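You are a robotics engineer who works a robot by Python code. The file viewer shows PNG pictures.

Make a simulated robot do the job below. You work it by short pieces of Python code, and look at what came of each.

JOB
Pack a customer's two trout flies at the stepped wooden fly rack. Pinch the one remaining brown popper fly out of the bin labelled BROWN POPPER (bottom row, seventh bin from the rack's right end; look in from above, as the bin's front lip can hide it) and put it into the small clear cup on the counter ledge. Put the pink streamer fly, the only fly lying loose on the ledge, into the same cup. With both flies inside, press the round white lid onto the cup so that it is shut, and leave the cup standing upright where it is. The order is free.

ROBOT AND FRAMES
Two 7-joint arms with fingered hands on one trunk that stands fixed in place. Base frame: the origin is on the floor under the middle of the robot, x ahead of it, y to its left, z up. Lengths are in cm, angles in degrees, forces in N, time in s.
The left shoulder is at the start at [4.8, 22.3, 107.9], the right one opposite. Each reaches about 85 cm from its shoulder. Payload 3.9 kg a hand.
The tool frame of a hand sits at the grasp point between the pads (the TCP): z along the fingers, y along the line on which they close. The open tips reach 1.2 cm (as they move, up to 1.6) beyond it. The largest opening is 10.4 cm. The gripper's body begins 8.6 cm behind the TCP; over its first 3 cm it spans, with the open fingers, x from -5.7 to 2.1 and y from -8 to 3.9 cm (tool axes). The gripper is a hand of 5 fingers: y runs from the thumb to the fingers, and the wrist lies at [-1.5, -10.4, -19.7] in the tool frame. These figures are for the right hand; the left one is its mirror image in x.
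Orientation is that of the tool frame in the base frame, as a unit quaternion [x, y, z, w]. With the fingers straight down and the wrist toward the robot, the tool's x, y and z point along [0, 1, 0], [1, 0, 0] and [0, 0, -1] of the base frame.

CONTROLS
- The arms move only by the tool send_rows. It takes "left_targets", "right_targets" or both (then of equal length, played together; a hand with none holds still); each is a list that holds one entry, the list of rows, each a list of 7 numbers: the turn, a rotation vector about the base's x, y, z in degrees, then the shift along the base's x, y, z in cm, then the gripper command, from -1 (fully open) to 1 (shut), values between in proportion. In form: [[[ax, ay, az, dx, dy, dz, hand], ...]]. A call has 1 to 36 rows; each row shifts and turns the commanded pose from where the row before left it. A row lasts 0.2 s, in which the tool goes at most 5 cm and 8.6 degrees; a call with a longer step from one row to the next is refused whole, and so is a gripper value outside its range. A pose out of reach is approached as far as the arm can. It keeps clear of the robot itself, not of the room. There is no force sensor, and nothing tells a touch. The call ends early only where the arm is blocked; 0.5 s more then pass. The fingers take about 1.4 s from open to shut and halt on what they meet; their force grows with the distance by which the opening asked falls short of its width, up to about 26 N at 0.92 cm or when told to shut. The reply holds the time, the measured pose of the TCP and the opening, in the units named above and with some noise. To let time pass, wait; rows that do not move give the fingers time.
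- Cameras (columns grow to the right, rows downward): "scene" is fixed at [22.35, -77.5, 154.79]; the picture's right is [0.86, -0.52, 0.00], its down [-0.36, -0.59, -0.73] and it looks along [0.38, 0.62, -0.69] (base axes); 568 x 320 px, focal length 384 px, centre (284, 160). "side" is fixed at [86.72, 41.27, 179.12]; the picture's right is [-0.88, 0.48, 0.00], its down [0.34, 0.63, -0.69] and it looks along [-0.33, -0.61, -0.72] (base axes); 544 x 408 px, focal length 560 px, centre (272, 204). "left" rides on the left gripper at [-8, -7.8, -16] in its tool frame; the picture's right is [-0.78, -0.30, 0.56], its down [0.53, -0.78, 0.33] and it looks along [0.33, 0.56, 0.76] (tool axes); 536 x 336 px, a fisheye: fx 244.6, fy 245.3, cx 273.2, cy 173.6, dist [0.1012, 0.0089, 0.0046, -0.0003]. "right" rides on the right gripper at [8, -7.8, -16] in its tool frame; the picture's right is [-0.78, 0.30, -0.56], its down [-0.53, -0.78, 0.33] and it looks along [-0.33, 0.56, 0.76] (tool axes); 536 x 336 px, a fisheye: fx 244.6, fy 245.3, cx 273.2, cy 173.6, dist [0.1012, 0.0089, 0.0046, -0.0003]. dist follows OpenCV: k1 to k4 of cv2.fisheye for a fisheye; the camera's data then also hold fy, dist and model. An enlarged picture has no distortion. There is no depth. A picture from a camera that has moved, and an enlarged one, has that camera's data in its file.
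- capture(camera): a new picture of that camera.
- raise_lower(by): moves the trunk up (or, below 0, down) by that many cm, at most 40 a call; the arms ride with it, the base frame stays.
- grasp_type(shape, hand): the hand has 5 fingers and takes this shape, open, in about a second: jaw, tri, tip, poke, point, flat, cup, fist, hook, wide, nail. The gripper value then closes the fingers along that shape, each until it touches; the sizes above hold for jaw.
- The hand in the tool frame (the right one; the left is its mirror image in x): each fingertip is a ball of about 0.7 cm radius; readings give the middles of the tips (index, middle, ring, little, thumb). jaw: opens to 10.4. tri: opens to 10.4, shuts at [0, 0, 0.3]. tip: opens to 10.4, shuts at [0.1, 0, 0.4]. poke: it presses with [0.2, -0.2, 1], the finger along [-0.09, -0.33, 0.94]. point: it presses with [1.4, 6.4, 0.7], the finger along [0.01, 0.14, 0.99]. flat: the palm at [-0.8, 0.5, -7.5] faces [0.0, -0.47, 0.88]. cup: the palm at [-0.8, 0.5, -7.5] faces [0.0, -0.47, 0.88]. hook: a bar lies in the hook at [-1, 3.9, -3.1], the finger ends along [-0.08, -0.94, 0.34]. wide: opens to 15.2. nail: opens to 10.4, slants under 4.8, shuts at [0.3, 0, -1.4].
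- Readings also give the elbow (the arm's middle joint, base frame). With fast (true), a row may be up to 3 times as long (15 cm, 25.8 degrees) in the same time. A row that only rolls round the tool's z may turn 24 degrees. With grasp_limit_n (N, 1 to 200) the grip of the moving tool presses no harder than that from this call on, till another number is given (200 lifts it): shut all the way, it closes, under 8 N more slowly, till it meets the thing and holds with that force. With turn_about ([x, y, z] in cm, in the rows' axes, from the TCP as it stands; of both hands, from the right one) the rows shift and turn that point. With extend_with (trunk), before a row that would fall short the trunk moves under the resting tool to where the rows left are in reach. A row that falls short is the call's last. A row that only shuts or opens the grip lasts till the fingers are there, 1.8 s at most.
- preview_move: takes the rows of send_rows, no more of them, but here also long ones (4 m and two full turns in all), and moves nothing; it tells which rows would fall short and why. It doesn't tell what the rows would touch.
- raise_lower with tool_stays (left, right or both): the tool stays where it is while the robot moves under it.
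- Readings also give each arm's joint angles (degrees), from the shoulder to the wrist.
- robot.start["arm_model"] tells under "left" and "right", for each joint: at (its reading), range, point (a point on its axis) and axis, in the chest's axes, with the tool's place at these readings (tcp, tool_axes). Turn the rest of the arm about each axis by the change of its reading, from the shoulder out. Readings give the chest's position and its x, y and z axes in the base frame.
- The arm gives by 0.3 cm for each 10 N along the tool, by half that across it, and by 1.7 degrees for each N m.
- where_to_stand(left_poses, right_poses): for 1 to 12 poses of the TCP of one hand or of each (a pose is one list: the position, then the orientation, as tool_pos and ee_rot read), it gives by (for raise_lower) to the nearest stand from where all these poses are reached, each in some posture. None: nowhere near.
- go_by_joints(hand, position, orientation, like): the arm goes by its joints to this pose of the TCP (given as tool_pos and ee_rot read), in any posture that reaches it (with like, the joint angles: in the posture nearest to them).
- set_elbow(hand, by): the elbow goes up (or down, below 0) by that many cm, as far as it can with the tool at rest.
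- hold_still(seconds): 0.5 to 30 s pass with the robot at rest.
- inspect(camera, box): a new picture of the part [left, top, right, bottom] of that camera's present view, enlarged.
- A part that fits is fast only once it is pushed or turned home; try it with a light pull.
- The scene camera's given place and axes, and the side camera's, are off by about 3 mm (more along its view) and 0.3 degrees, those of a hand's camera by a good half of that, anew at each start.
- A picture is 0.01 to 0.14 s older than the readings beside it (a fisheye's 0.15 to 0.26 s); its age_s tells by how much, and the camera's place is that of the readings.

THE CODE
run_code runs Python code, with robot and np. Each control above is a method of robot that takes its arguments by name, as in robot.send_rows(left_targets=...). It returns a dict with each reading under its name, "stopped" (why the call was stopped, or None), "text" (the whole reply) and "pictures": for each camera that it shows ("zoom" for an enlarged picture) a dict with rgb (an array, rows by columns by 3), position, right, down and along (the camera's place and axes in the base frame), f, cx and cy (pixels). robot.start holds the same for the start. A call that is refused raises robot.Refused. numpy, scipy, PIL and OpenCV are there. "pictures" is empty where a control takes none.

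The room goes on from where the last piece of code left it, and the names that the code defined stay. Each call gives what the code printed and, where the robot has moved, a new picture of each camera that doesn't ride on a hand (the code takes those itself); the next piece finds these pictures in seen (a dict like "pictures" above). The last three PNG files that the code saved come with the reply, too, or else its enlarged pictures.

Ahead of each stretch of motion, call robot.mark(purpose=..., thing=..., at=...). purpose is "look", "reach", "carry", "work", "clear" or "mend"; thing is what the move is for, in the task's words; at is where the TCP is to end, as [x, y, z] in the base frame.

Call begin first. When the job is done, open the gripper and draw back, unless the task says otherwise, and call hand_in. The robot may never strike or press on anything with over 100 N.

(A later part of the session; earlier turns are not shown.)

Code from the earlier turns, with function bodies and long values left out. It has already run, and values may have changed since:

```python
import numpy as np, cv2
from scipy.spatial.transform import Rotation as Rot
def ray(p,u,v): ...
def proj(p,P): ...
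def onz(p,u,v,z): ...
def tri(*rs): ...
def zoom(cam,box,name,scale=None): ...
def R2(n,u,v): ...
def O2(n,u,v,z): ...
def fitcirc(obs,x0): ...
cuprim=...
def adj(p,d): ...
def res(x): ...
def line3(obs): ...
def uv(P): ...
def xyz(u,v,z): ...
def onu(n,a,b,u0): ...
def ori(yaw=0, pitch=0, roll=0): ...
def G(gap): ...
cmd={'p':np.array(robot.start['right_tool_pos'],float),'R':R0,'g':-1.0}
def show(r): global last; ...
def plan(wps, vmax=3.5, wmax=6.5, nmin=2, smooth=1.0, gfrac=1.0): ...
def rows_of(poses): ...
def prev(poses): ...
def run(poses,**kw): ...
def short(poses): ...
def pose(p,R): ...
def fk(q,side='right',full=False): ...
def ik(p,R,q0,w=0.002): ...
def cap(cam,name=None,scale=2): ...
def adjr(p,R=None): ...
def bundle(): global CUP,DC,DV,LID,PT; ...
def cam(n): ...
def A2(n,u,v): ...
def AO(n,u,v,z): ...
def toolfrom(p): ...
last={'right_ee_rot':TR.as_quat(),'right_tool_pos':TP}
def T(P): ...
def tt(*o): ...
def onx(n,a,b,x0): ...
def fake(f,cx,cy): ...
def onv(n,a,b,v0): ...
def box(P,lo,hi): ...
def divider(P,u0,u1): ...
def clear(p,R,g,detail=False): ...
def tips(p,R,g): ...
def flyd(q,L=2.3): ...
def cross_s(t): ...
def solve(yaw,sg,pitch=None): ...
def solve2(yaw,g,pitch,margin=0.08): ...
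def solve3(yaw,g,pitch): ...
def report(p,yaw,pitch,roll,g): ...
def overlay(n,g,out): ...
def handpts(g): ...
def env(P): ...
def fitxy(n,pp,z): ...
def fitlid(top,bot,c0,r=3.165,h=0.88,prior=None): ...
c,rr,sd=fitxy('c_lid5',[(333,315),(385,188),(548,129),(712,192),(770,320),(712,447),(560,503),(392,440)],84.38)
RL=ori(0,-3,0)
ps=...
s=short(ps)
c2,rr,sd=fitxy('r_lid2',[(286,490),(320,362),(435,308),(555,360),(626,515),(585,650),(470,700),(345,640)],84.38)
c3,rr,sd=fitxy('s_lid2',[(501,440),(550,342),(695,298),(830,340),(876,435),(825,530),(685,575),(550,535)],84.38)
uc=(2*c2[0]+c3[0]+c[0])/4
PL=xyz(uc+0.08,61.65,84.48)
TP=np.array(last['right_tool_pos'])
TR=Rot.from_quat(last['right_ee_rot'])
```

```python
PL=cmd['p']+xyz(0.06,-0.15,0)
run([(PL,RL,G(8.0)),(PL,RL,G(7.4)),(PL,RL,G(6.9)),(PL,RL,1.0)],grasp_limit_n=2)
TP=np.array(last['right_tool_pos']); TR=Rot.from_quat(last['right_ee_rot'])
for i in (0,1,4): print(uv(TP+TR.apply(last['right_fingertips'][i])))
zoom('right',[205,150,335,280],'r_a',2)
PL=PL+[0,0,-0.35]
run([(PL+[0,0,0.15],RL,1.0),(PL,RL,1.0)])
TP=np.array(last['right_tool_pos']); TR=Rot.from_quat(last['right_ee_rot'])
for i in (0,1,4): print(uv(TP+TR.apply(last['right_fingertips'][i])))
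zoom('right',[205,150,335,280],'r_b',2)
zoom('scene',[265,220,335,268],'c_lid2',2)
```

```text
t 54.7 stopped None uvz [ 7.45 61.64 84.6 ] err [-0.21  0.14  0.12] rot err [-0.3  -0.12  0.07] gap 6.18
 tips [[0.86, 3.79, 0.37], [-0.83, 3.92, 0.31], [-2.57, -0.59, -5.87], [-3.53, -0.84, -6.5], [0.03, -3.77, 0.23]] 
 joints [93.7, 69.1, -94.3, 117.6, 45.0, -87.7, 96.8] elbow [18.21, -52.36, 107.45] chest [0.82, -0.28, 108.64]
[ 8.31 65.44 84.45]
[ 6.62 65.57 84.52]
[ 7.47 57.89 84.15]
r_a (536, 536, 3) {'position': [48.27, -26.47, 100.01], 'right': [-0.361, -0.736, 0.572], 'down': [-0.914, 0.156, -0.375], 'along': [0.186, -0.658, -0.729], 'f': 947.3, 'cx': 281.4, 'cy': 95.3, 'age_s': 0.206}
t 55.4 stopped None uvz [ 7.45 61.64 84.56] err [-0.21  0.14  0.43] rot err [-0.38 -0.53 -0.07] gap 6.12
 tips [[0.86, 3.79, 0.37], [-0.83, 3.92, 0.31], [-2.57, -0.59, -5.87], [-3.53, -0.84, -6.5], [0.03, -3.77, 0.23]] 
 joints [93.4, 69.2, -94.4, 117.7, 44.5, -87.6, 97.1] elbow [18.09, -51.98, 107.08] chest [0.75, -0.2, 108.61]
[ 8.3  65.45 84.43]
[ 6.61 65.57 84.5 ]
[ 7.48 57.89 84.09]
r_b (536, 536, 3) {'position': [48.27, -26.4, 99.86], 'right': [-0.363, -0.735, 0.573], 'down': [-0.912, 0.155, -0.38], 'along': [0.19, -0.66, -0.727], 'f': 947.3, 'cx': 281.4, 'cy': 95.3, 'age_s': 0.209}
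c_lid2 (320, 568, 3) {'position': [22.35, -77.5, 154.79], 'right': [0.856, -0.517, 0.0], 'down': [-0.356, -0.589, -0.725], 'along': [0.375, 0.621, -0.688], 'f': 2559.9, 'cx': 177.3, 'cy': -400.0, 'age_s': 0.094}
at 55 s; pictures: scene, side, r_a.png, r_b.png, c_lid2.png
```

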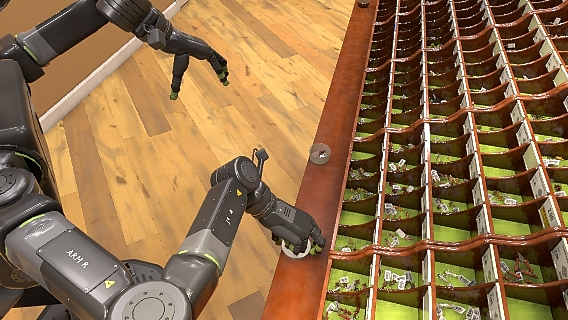

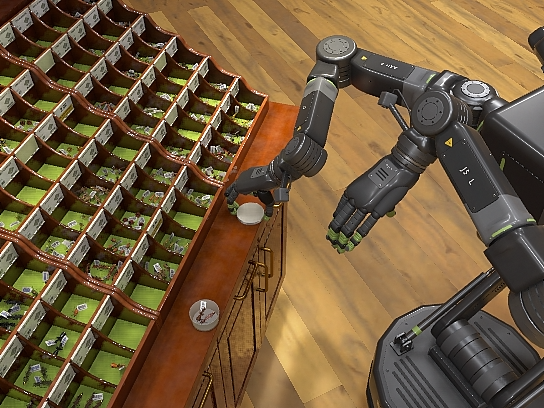

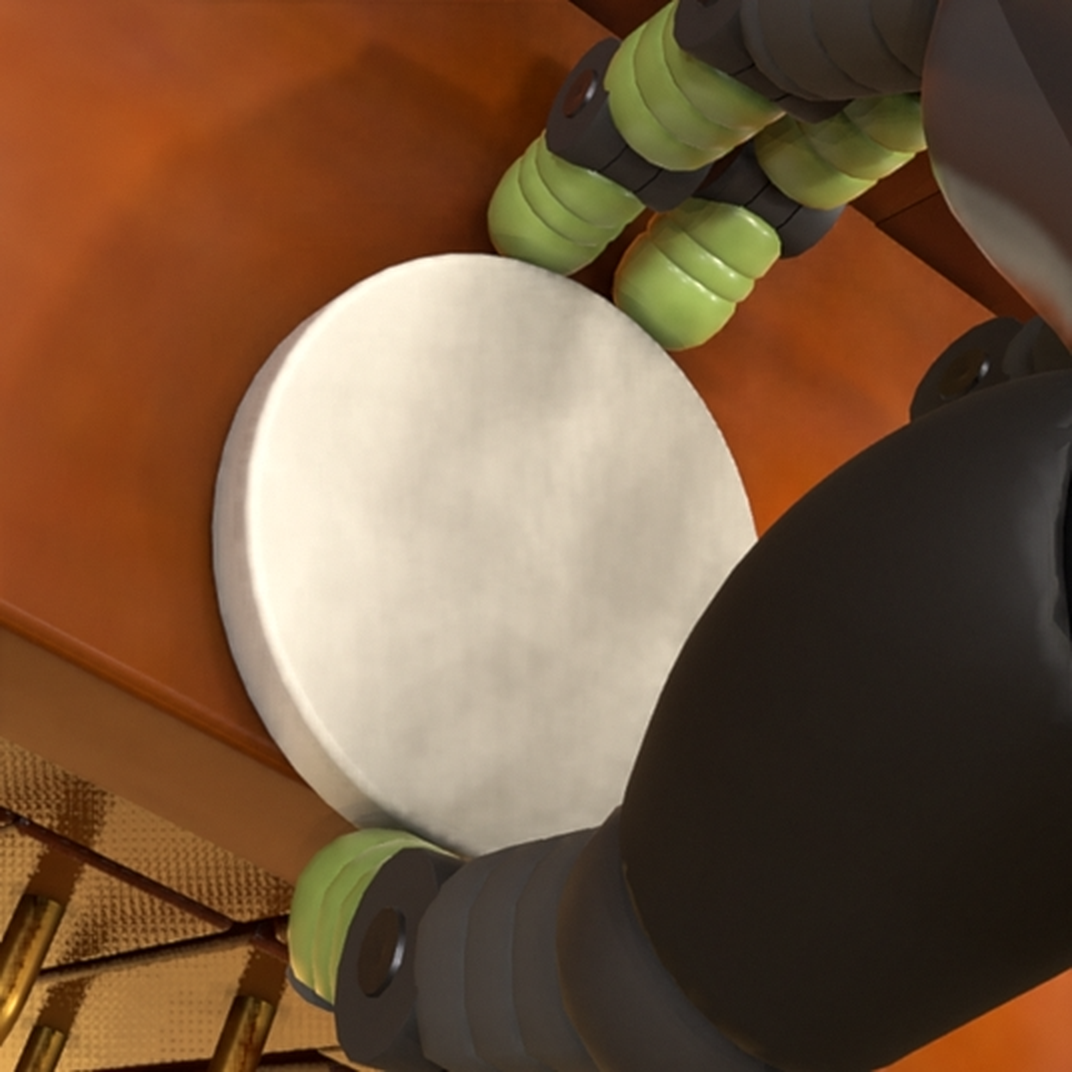

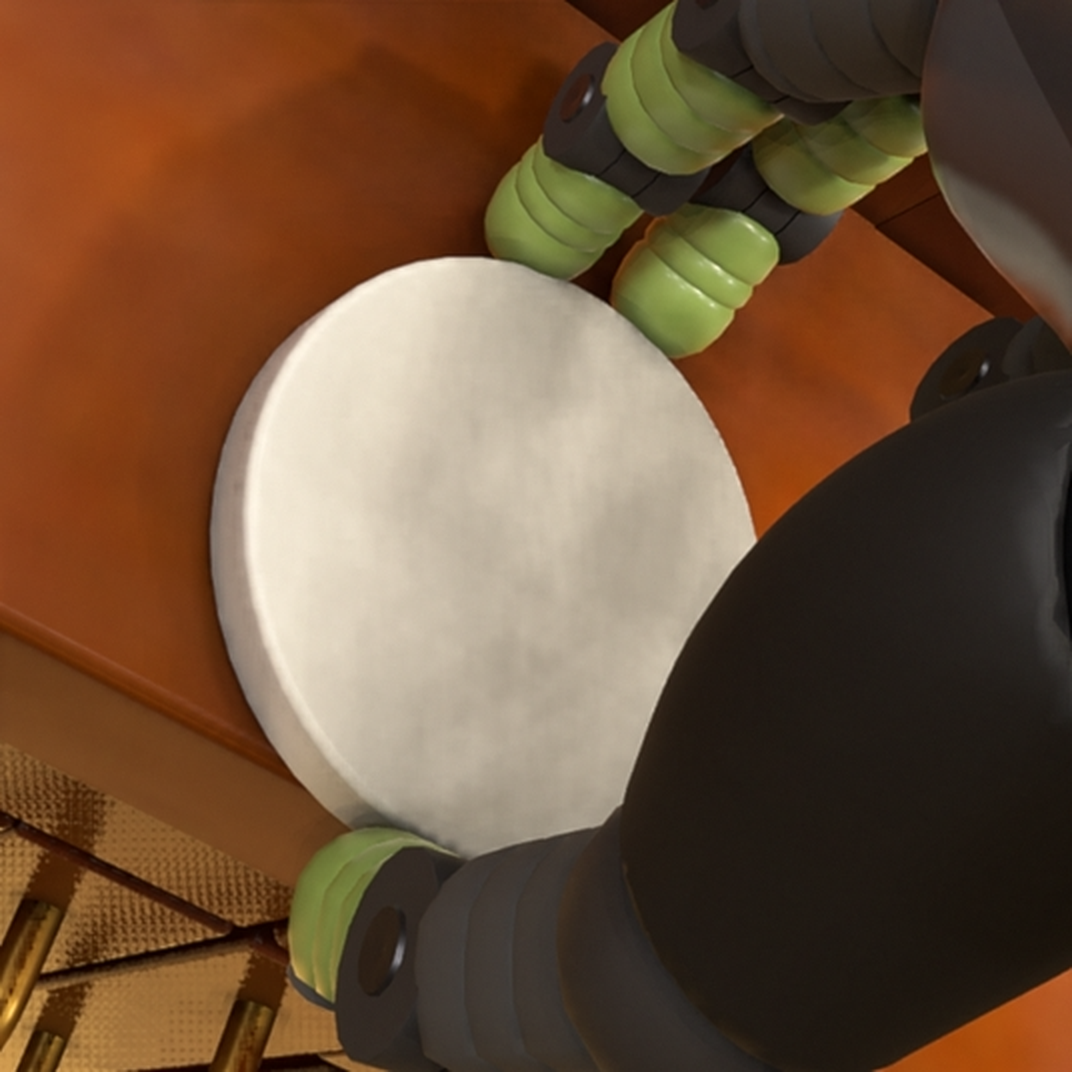

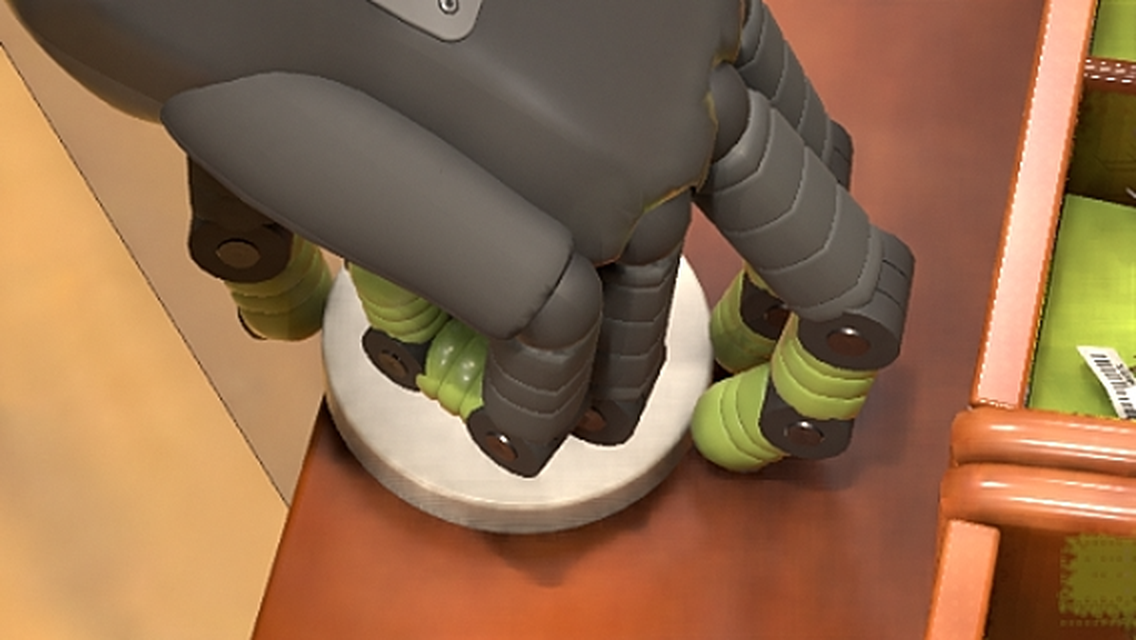

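```python
robot.mark(purpose='carry',thing='round white lid',at=[float(a) for a in xyz(36.7,61.4,86.8)])
ps=[(xyz(7.65,61.5,84.6),RL,1.0),(xyz(7.8,61.6,85.2),RL,1.0)]
p0=cmd['p']; cmd['p']=ps[-1][0]
ps+=plan([(xyz(10,62.3,85.8),RL,1.0),(xyz(23,62.4,86.0),RL,1.0),(xyz(27.5,62.2,87.2),RL,1.0)],vmax=3.6,smooth=0.5)
cmd['p']=p0
s=short(ps); print(len(ps),s)
if s.startswith('every'):
    run(ps)
    TP=np.array(last['right_tool_pos']); TR=Rot.from_quat(last['right_ee_rot'])
    zoom('right',[205,150,335,280],'r_c',2)
    zoom('side',[185,245,245,305],'s_c',2)
    zoom('scene',[285,145,350,195],'c_c',2)
```

```text
9 every row is in reach
t 57.7 stopped None uvz [27.34 62.1  87.13] err [-0.16 -0.1  -0.07] rot err [-0.13  0.07  0.02] gap 6.11
 tips [[0.86, 3.74, 0.44], [-0.87, 3.74, 0.25], [-2.57, -0.59, -5.87], [-3.53, -0.84, -6.5], [0.03, -3.77, 0.23]] 
 joints [97.7, 34.5, -92.5, 84.5, 50.3, -91.4, 95.3] elbow [33.05, -39.2, 107.78] chest [1.0, -0.14, 108.33]
r_c (536, 536, 3) {'position': [62.83, -12.84, 102.76], 'right': [-0.36, -0.736, 0.574], 'down': [-0.915, 0.157, -0.372], 'along': [0.184, -0.659, -0.73], 'f': 947.3, 'cx': 281.4, 'cy': 95.3, 'age_s': 0.185}
s_c (408, 544, 3) {'position': [86.72, 41.27, 179.12], 'right': [-0.878, 0.478, 0.0], 'down': [0.345, 0.633, -0.693], 'along': [-0.331, -0.608, -0.721], 'f': 3811.3, 'cx': 659.6, 'cy': -278.8, 'age_s': 0.111}
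c_c (320, 568, 3) {'position': [22.35, -77.5, 154.79], 'right': [0.856, -0.517, 0.0], 'down': [-0.356, -0.589, -0.725], 'along': [0.375, 0.621, -0.688], 'f': 2457.5, 'cx': 69.6, 'cy': 96.0, 'age_s': 0.07}
at 58 s; pictures: scene, side, r_c.png, s_c.png, c_c.png
```

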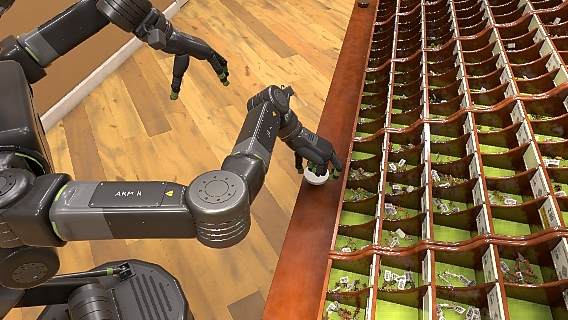

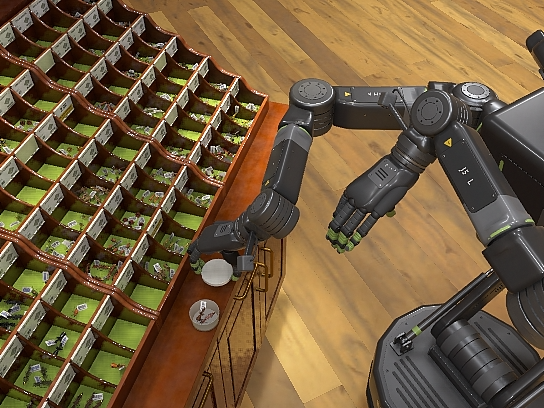

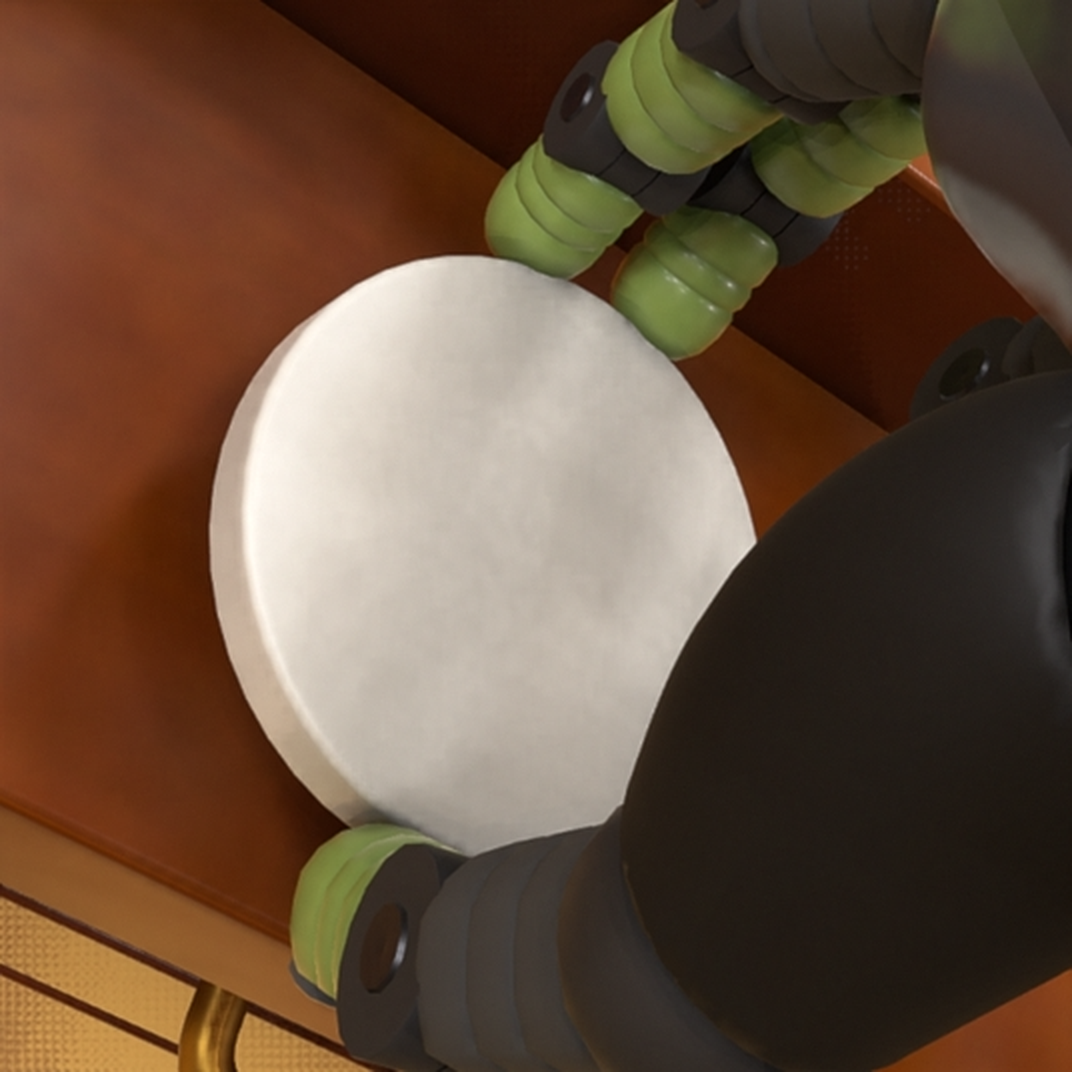

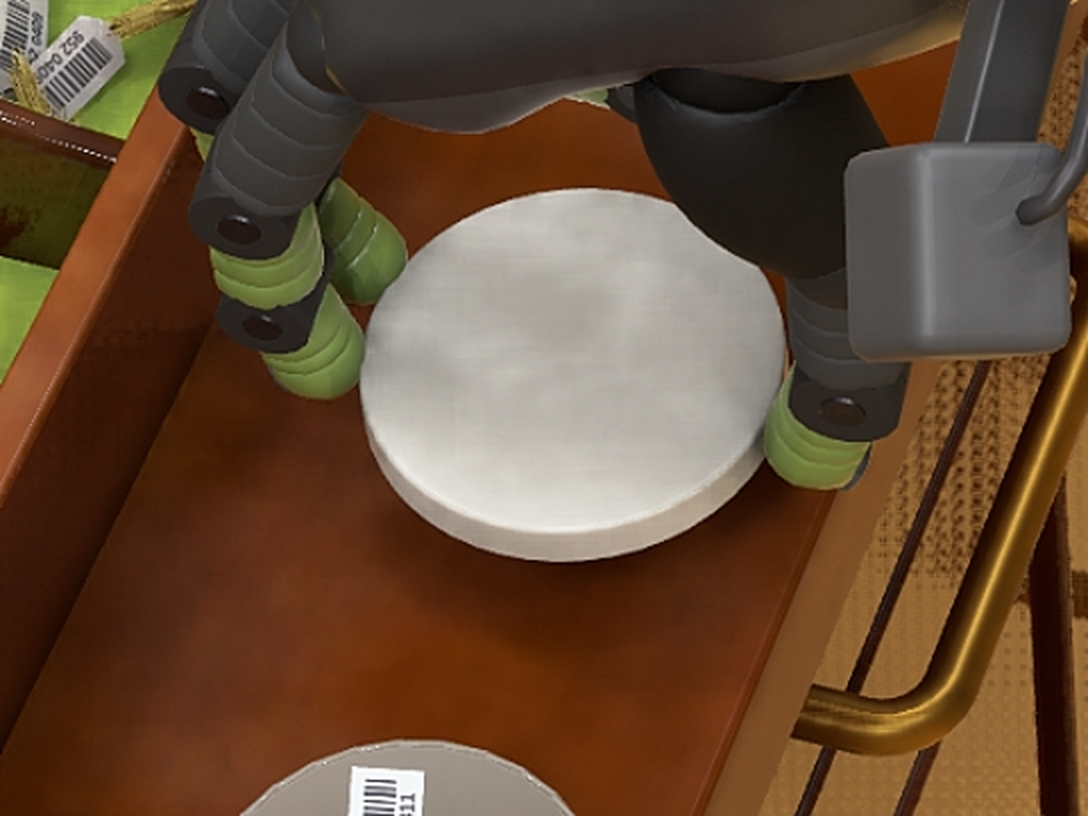

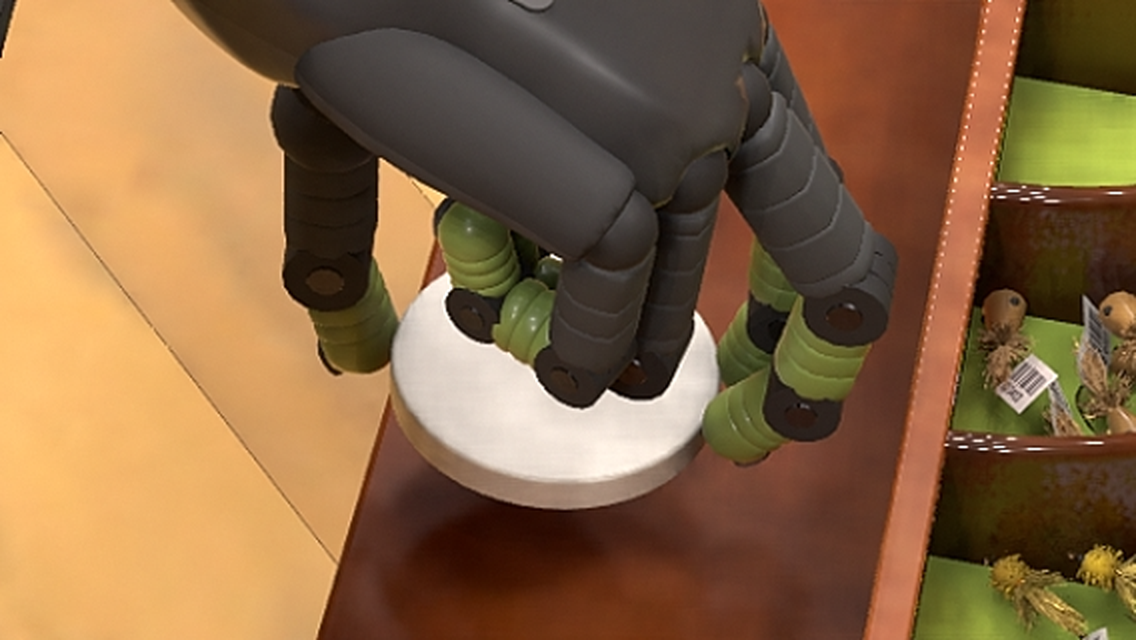

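```python
top={'r_c':[(243,530),(258,420),(310,322),(380,273),(460,255),(590,290),(690,378),(740,480),(757,540),(275,680),(350,785),(440,842)],
's_c':[(361,375),(385,290),(470,215),(585,188),(665,202),(765,272),(786,345),(740,455),(660,512),(560,533),(450,508),(385,448)],
'c_c':[(392,360),(410,300),(420,425),(490,470),(565,483),(650,463),(720,380),(700,322)]}
bot={'r_c':[(210,540),(228,430),(240,690),(320,803)],'s_c':[(560,561),(450,537),(660,540),(740,480)],'c_c':[(565,509),(480,494),(650,490),(420,455)]}
c,n,sd=fitlid(top,bot,TP); print(uv(c),'normal',np.degrees(uv(n)[:2]),sd,'tool',T(c),np.degrees(TR.inv().apply(n)[:2]))
c_,n_,sd=fitlid({k:top[k] for k in ('s_c','c_c')},{k:bot[k] for k in ('s_c','c_c')},TP); print(uv(c_),'normal',np.degrees(uv(n_)[:2]),sd)
c_,n_,sd=fitlid({'r_c':top['r_c']},{'r_c':bot['r_c']},TP); print(uv(c_),'normal',np.degrees(uv(n_)[:2]),sd)
for k in top: print(k,fitxy(k,top[k],c[2]))
```

```text
[27.28 62.24 87.19] normal [ 0.45 -0.07] 0.04260327401095679 tool [-0.06  0.15 -0.05] [0.3  2.97]
[27.32 62.2  87.16] normal [0.22 0.59] 0.03142145704799408
[27.11 62.48 86.78] normal [ 1.22 -2.63] 0.023180436767482156
r_c (array([27.27, 62.25, 87.19]), np.float64(3.173), np.float64(0.027))
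s_c (array([27.37, 62.17, 87.19]), np.float64(3.18), np.float64(0.019))
c_c (array([27.23, 62.19, 87.19]), np.float64(3.153), np.float64(0.033))
at 58 s; pictures: none, as the robot has not moved
```

```python
ps=plan([(xyz(29,62.0,88.5),RL,1.0),(xyz(36.0,61.5,88.5),RL,1.0),(xyz(36.82,61.42,88.1),RL,1.0)],vmax=2.2,smooth=0.5)+[(xyz(36.82,61.42,87.7),RL,1.0)]
for p,R,g in ps: print(uv(p))
run(ps)
TP=np.array(last['right_tool_pos']); TR=Rot.from_quat(last['right_ee_rot'])
zoom('right',[195,150,335,290],'r_d',2)
zoom('side',[180,287,230,338],'s_d',2)
zoom('scene',[295,133,345,170],'c_d',2)
```

```text
[28.21 62.11 87.81]
[29.95 61.93 88.49]
[31.96 61.79 88.5 ]
[33.98 61.64 88.5 ]
[35.95 61.5  88.39]
[36.82 61.42 88.1 ]
[36.82 61.42 87.7 ]
t 59.5 stopped None uvz [36.8  61.37 87.7 ] err [-0.02 -0.05  0.  ] rot err [-0.13  0.07  0.07] gap 6.11
 tips [[0.86, 3.74, 0.44], [-0.87, 3.74, 0.25], [-2.57, -0.59, -5.87], [-3.53, -0.84, -6.5], [0.03, -3.77, 0.23]] 
 joints [97.4, 16.5, -91.7, 60.1, 50.5, -87.9, 89.9] elbow [36.67, -29.89, 107.92] chest [1.04, -0.13, 108.47]
r_d (536, 536, 3) {'position': [69.03, -5.64, 103.27], 'right': [-0.361, -0.735, 0.573], 'down': [-0.914, 0.157, -0.374], 'along': [0.185, -0.659, -0.729], 'f': 868.7, 'cx': 300.5, 'cy': 87.6, 'age_s': 0.209}
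s_d (408, 544, 3) {'position': [86.72, 41.27, 179.12], 'right': [-0.878, 0.478, 0.0], 'down': [0.345, 0.633, -0.693], 'along': [-0.331, -0.608, -0.721], 'f': 4483.9, 'cx': 808.0, 'cy': -664.0, 'age_s': 0.069}
c_d (320, 568, 3) {'position': [22.35, -77.5, 154.79], 'right': [0.856, -0.517, 0.0], 'down': [-0.356, -0.589, -0.725], 'along': [0.375, 0.621, -0.688], 'f': 3321.0, 'cx': -27.4, 'cy': 233.5, 'age_s': 0.094}
at 59 s; pictures: scene, side, r_d.png, s_d.png, c_d.png
```

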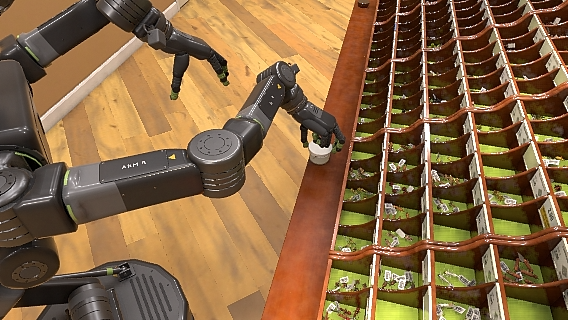

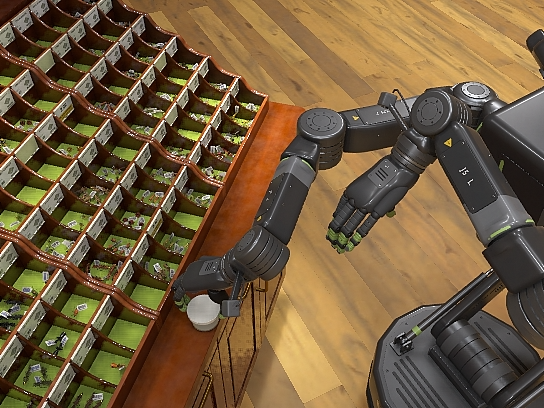

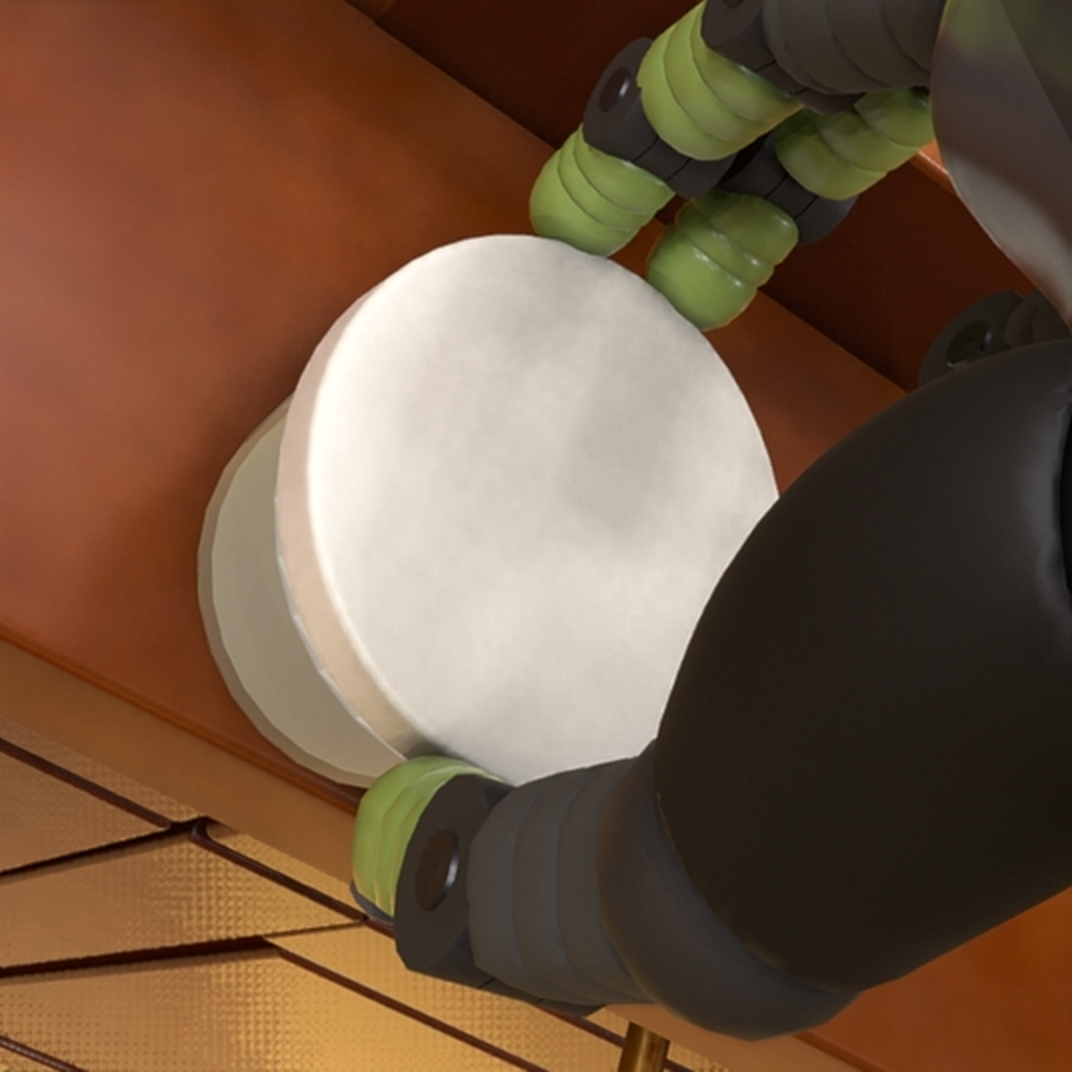

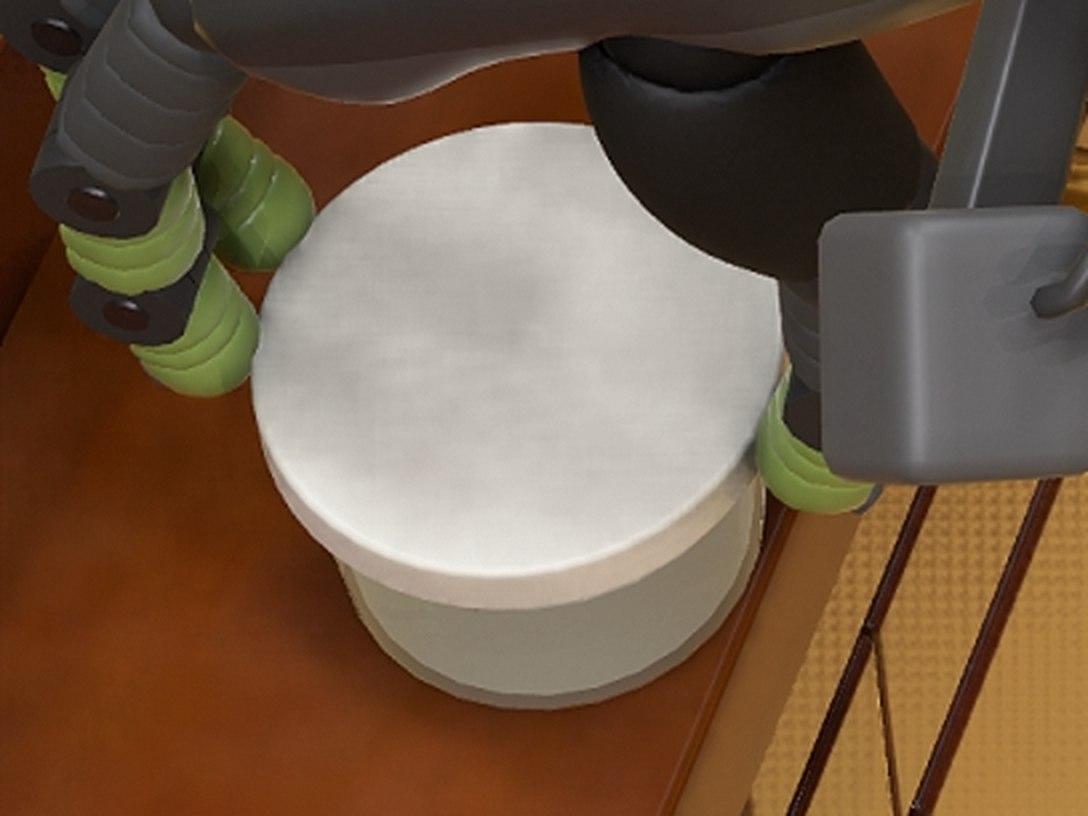

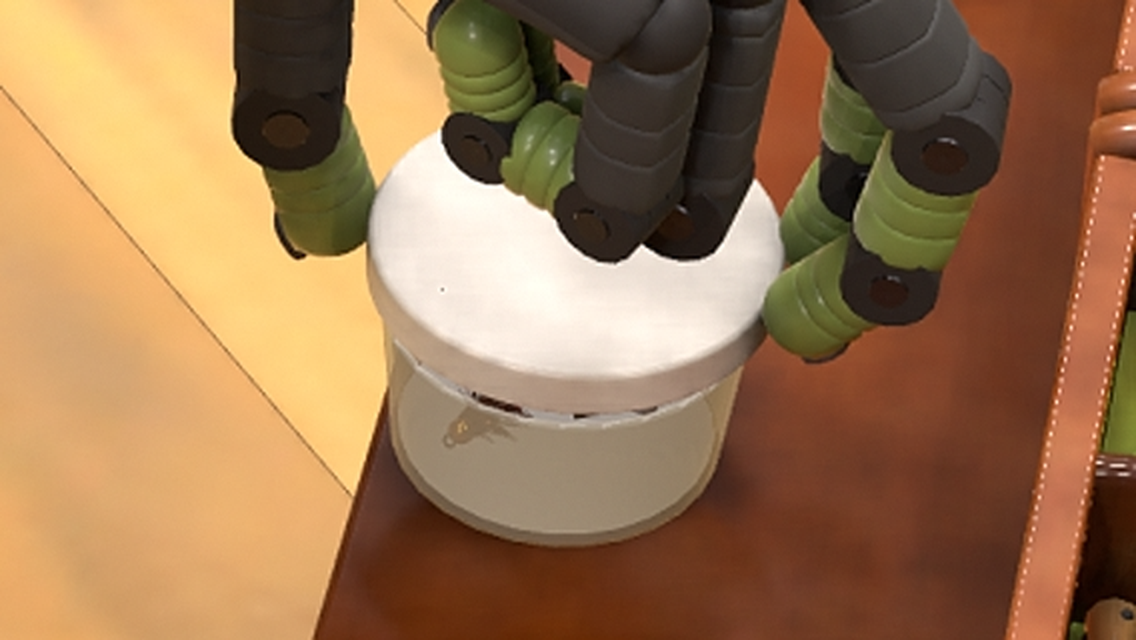

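```python
top={'s_d':[(252,370),(270,285),(320,210),(420,146),(530,122),(590,126),(779,290),(783,345),(750,440),(690,506),(600,558),(495,577),(400,560),(320,513),(272,450)],
'c_d':[(368,230),(385,180),(435,135),(760,185),(784,250),(750,315),(680,360),(580,378),(490,360),(420,322),(380,275)],
'r_d':[(308,485),(322,385),(365,298),(430,252),(505,234),(630,272),(715,345),(762,440),(778,495),(330,600),(385,700),(460,760)]}
bot={'s_d':[(505,610),(410,598),(320,545),(610,590),(700,535)],'c_d':[(580,413),(490,397),(420,360),(680,397),(740,362)],'r_d':[(277,500),(292,400),(310,640),(370,728)]}
for ks in (('s_d','c_d'),('s_d','c_d','r_d')):
    c,n,sd=fitlid({k:top[k] for k in ks},{k:bot[k] for k in ks},TP); print(ks,uv(c),'normal',np.degrees(uv(n)[:2]),sd)
cc,nn,sd=fitlid({k:cuprim[k] for k in ('s_cupz','c_cupz')},{},CUP[:3],r=2.885); print('cup',uv(cc),np.degrees(uv(nn)[:2]),sd)
for k in top: print(k,fitxy(k,top[k],c[2]))
for k in ('s_cupz','c_cupz'): print(k,fitxy(k,cuprim[k],cc[2]))
print('cup base hand cam',fitxy('r_d',[(197,570),(205,510),(225,462),(285,402),(204,622),(228,688),(275,745),(335,780)],83.55))
print('cup base side',fitxy('s_d',[(360,625),(400,670),(470,702),(545,709),(620,695),(700,650),(750,585)],83.55),'scene',fitxy('c_d',[(395,460),(430,505),(490,535),(560,547),(640,535),(700,495),(725,445)],83.55))
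```

```text
('s_d', 'c_d') [36.75 61.48 87.68] normal [ 0.28 -0.6 ] 0.026211402837763336
('s_d', 'c_d', 'r_d') [36.75 61.52 87.72] normal [-0.31 -0.55] 0.040733257279664904
cup [36.69 61.43 86.37] [ 0.06 -0.5 ] 0.007830612455974429
s_d (array([36.79, 61.46, 87.72]), np.float64(3.17), np.float64(0.014))
c_d (array([36.63, 61.48, 87.72]), np.float64(3.129), np.float64(0.03))
r_d (array([36.78, 61.55, 87.72]), np.float64(3.167), np.float64(0.023))
s_cupz (array([36.69, 61.42, 86.37]), np.float64(2.881), np.float64(0.009))
c_cupz (array([36.69, 61.43, 86.37]), np.float64(2.869), np.float64(0.02))
cup base hand cam (array([36.74, 61.59, 83.55]), np.float64(2.616), np.float64(0.006))
cup base side (array([36.59, 61.48, 83.55]), np.float64(2.681), np.float64(0.011)) scene (array([36.76, 61.41, 83.55]), np.float64(2.649), np.float64(0.015))
at 59 s; pictures: none, as the robot has not moved
```

```python
run([(xyz(36.76,61.37,z),RL,1.0) for z in (87.45,87.15,86.85,86.6,86.5)])
TP=np.array(last['right_tool_pos']); TR=Rot.from_quat(last['right_ee_rot'])
zoom('right',[195,150,335,290],'r_e',2)
zoom('side',[180,287,230,338],'s_e',2)
zoom('scene',[295,133,345,170],'c_e',2)
```

```text
t 60.7 stopped None uvz [36.67 61.25 86.59] err [-0.09 -0.12  0.09] rot err [-0.09 -0.03  0.18] gap 6.07
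 tips [[0.92, 3.79, 0.43], [-0.87, 3.74, 0.25], [-2.57, -0.59, -5.87], [-3.53, -0.84, -6.5], [0.03, -3.77, 0.23]] 
 joints [96.3, 16.7, -91.8, 60.6, 49.8, -87.3, 90.7] elbow [36.41, -29.89, 106.96] chest [1.02, -0.11, 108.48]
r_e (536, 536, 3) {'position': [68.76, -5.63, 102.18], 'right': [-0.361, -0.737, 0.572], 'down': [-0.914, 0.157, -0.375], 'along': [0.187, -0.658, -0.73], 'f': 868.7, 'cx': 300.5, 'cy': 87.6, 'age_s': 0.197}
s_e (408, 544, 3) {'position': [86.72, 41.27, 179.12], 'right': [-0.878, 0.478, 0.0], 'down': [0.345, 0.633, -0.693], 'along': [-0.331, -0.608, -0.721], 'f': 4483.9, 'cx': 808.0, 'cy': -664.0, 'age_s': 0.123}
c_e (320, 568, 3) {'position': [22.35, -77.5, 154.79], 'right': [0.856, -0.517, 0.0], 'down': [-0.356, -0.589, -0.725], 'along': [0.375, 0.621, -0.688], 'f': 3321.0, 'cx': -27.4, 'cy': 233.5, 'age_s': 0.082}
at 61 s; pictures: scene, side, r_e.png, s_e.png, c_e.png
```

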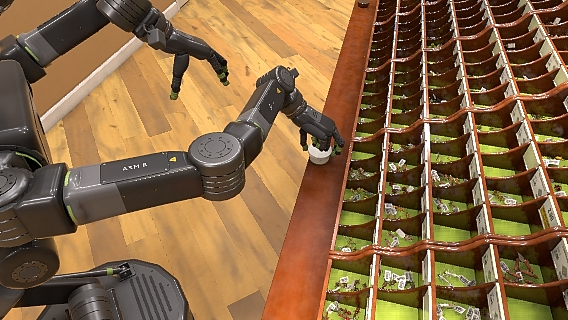

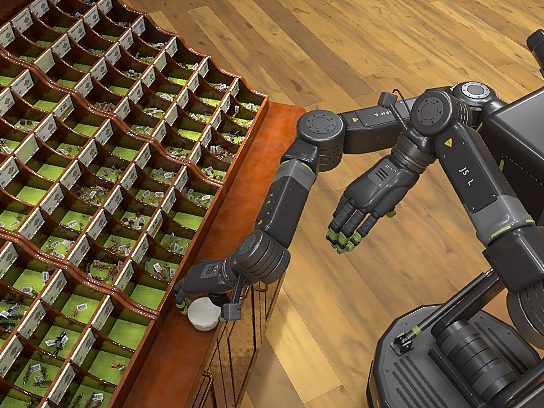

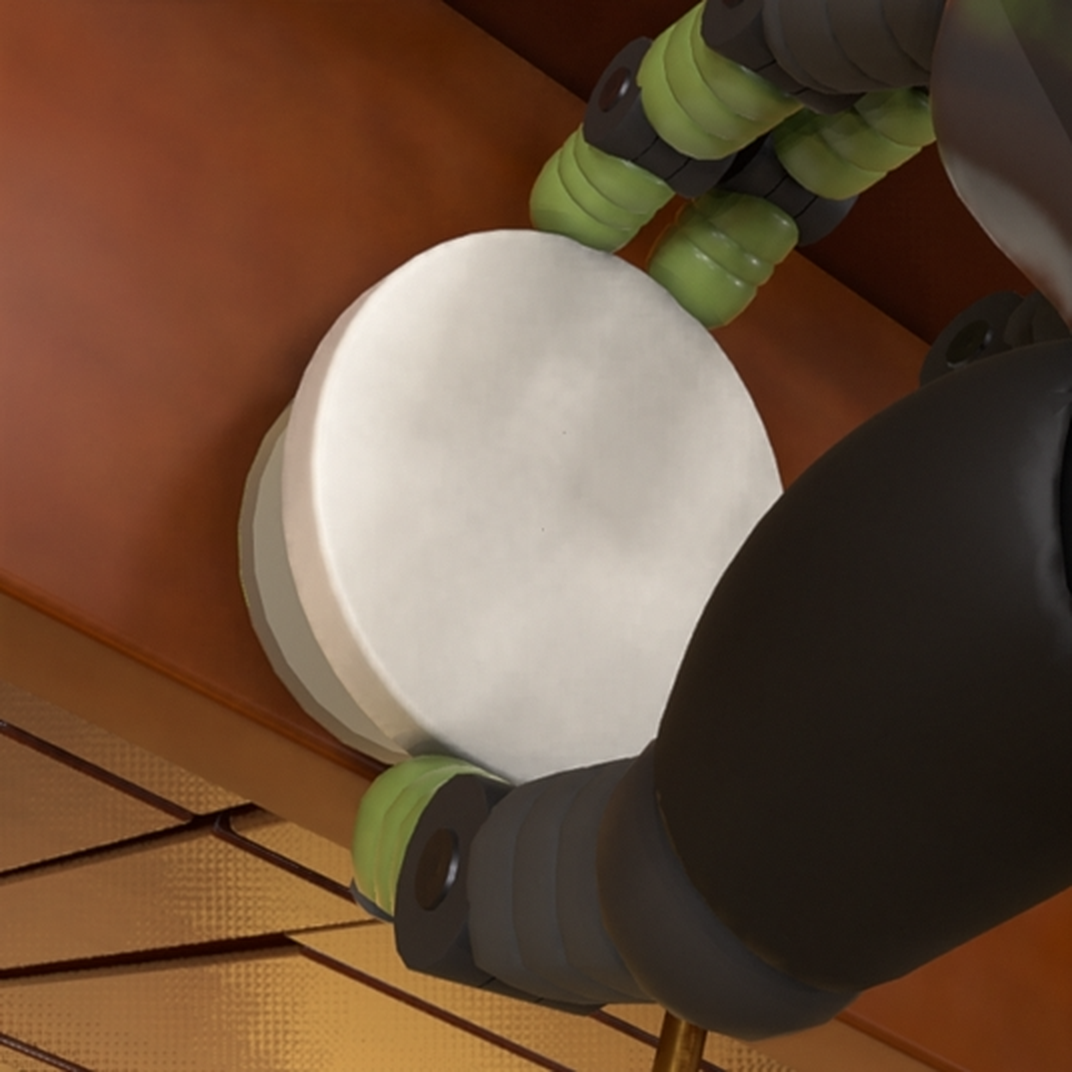

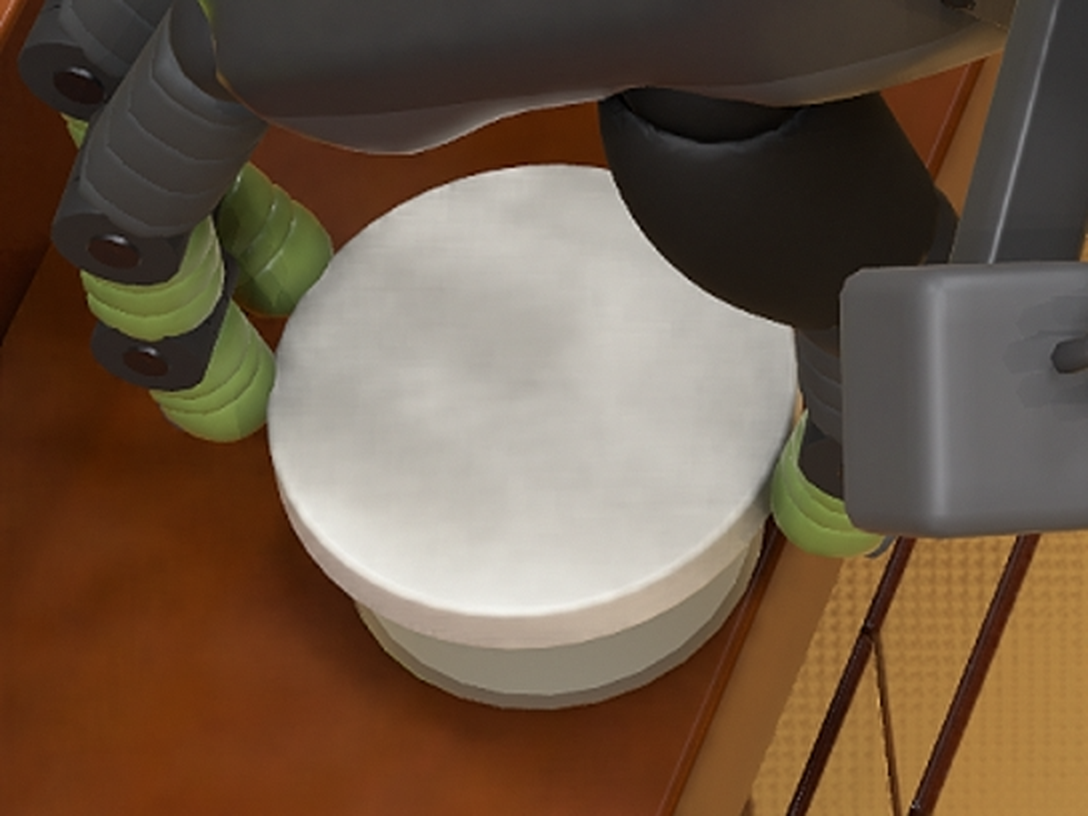

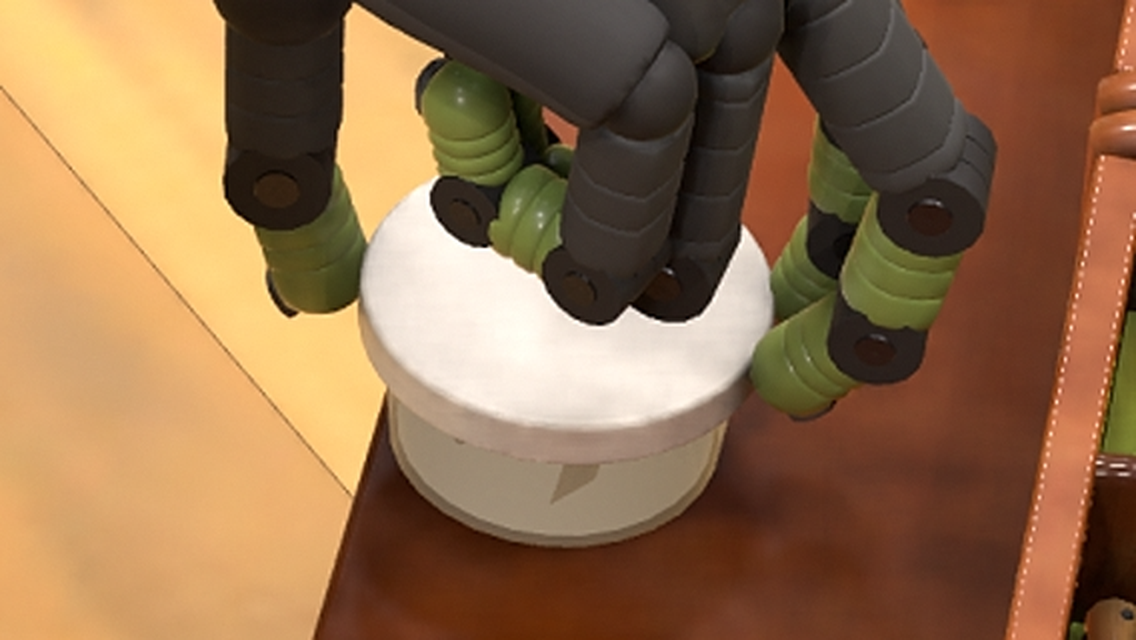

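```python
top={'s_e':[(268,415),(288,322),(335,255),(435,189),(550,164),(608,169),(794,332),(798,385),(765,482),(705,545),(615,596),(510,615),(415,598),(335,551),(288,490)],
'c_e':[(360,285),(377,230),(430,183),(750,238),(774,300),(742,365),(672,410),(572,428),(482,411),(412,372),(372,325)],
'r_e':[(315,480),(328,380),(370,292),(435,247),(510,229),(635,268),(720,341),(767,437),(783,490),(335,595),(390,695),(462,757)]}
bot={'s_e':[(520,648),(425,636),(335,583),(625,628),(715,573)],'c_e':[(572,463),(482,447),(412,410),(672,446),(730,413)],'r_e':[(282,495),(296,400),(314,632),(372,722)]}
for ks in (('s_e','c_e'),('s_e','c_e','r_e')):
    c,n,sd=fitlid({k:top[k] for k in ks},{k:bot[k] for k in ks},TP); print(ks,uv(c),'normal',np.degrees(uv(n)[:2]),sd)
zoom('left',[315,70,375,125],'l_e',2)
```

```text
('s_e', 'c_e') [36.67 61.41 86.71] normal [ 0.2  -0.24] 0.027132347501866085
('s_e', 'c_e', 'r_e') [36.64 61.4  86.72] normal [0.16 0.34] 0.034042406974302976
l_e (536, 536, 3) {'position': [35.57, -14.52, 124.2], 'right': [-0.297, -0.775, -0.558], 'down': [-0.778, 0.536, -0.329], 'along': [0.554, 0.336, -0.762], 'f': 1917.3, 'cx': -333.3, 'cy': 902.0, 'age_s': 0.178}
at 61 s; pictures: l_e.png
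```

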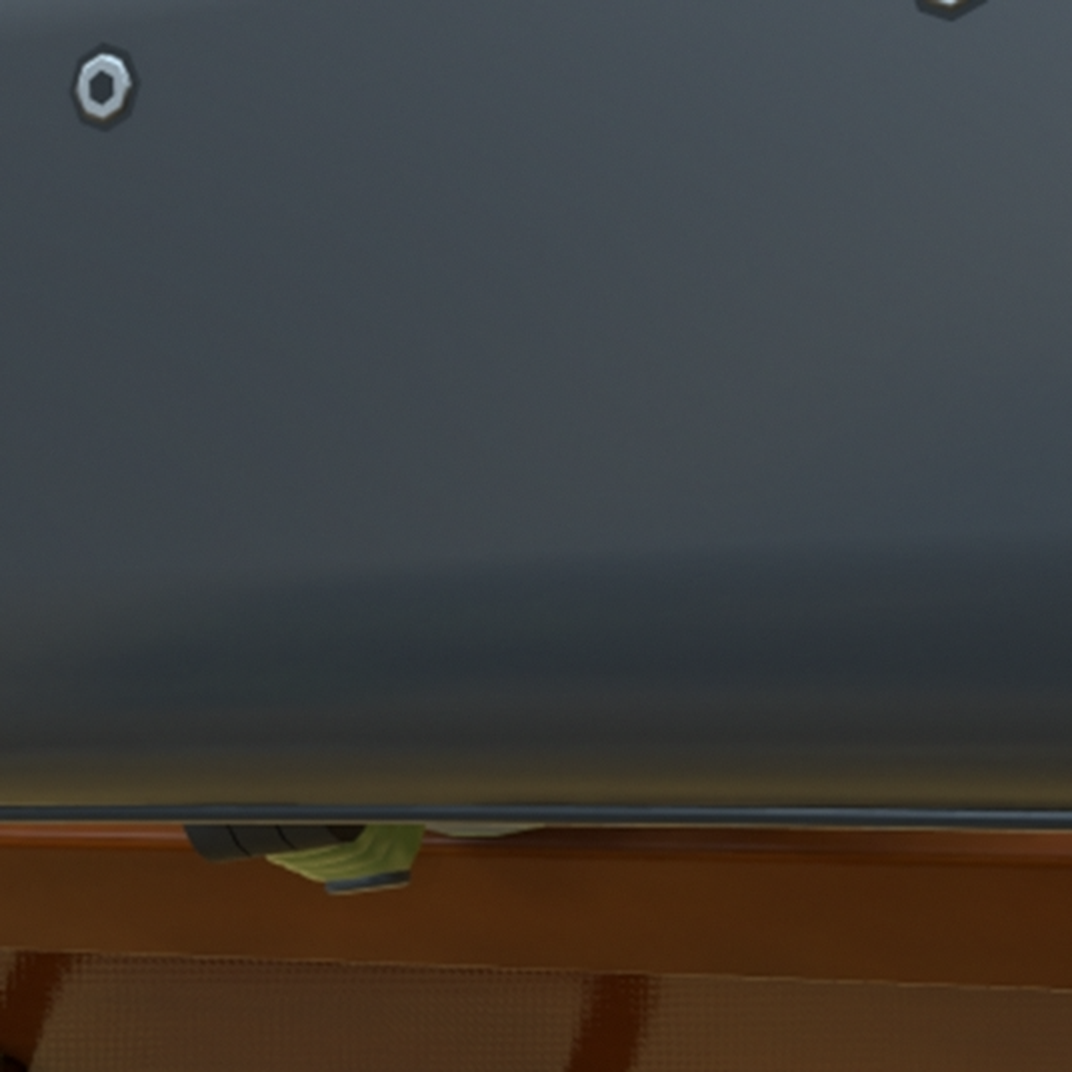

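```python
robot.mark(purpose='work',thing='round white lid',at=[float(a) for a in xyz(36.72,61.45,87.2)])
RP=ori(0,-1,0)
A=lambda z:xyz(36.76,61.42,z)
ps=[(A(86.55),RL,G(7.0)),(A(86.55),RL,G(7.5)),(A(86.9),RL,G(7.6)),(A(87.7),ori(0,-2.3,0),G(7.6)),(A(88.4),ori(0,-1.5,0),G(7.4)),(A(88.7),RP,G(6.2)),(A(88.75),RP,G(4.6)),(A(88.7),RP,G(3.2)),(A(88.55),RP,G(2.1)),(A(88.4),RP,G(1.5)),(A(88.25),RP,G(1.4))]
run(ps,grasp_limit_n=10)
TP=np.array(last['right_tool_pos']); TR=Rot.from_quat(last['right_ee_rot'])
for i in (0,1,4): print(uv(TP+TR.apply(last['right_fingertips'][i])))
zoom('side',[180,287,230,338],'s_f',2)
zoom('scene',[295,133,345,170],'c_f',2)
```

```text
t 65.7 stopped None uvz [36.76 61.6  88.33] err [-0.    0.18  0.08] rot err [-0.18 -0.16 -0.08] gap 1.55
 tips [[0.89, 1.33, 0.41], [-0.88, 1.46, 0.26], [-2.46, -0.7, -5.63], [-3.62, -0.82, -6.24], [0.05, -1.29, 0.26]] 
 joints [98.5, 16.7, -91.5, 59.2, 53.2, -87.9, 88.5] elbow [36.75, -29.76, 108.06] chest [1.15, -0.02, 108.37]
[37.64 62.94 87.95]
[35.87 63.07 88.1 ]
[36.81 60.32 88.04]
s_f (408, 544, 3) {'position': [86.72, 41.27, 179.12], 'right': [-0.878, 0.478, 0.0], 'down': [0.345, 0.633, -0.693], 'along': [-0.331, -0.608, -0.721], 'f': 4483.9, 'cx': 808.0, 'cy': -664.0, 'age_s': 0.093}
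c_f (320, 568, 3) {'position': [22.35, -77.5, 154.79], 'right': [0.856, -0.517, 0.0], 'down': [-0.356, -0.589, -0.725], 'along': [0.375, 0.621, -0.688], 'f': 3321.0, 'cx': -27.4, 'cy': 233.5, 'age_s': 0.118}
at 66 s; pictures: scene, side, s_f.png, c_f.png
```

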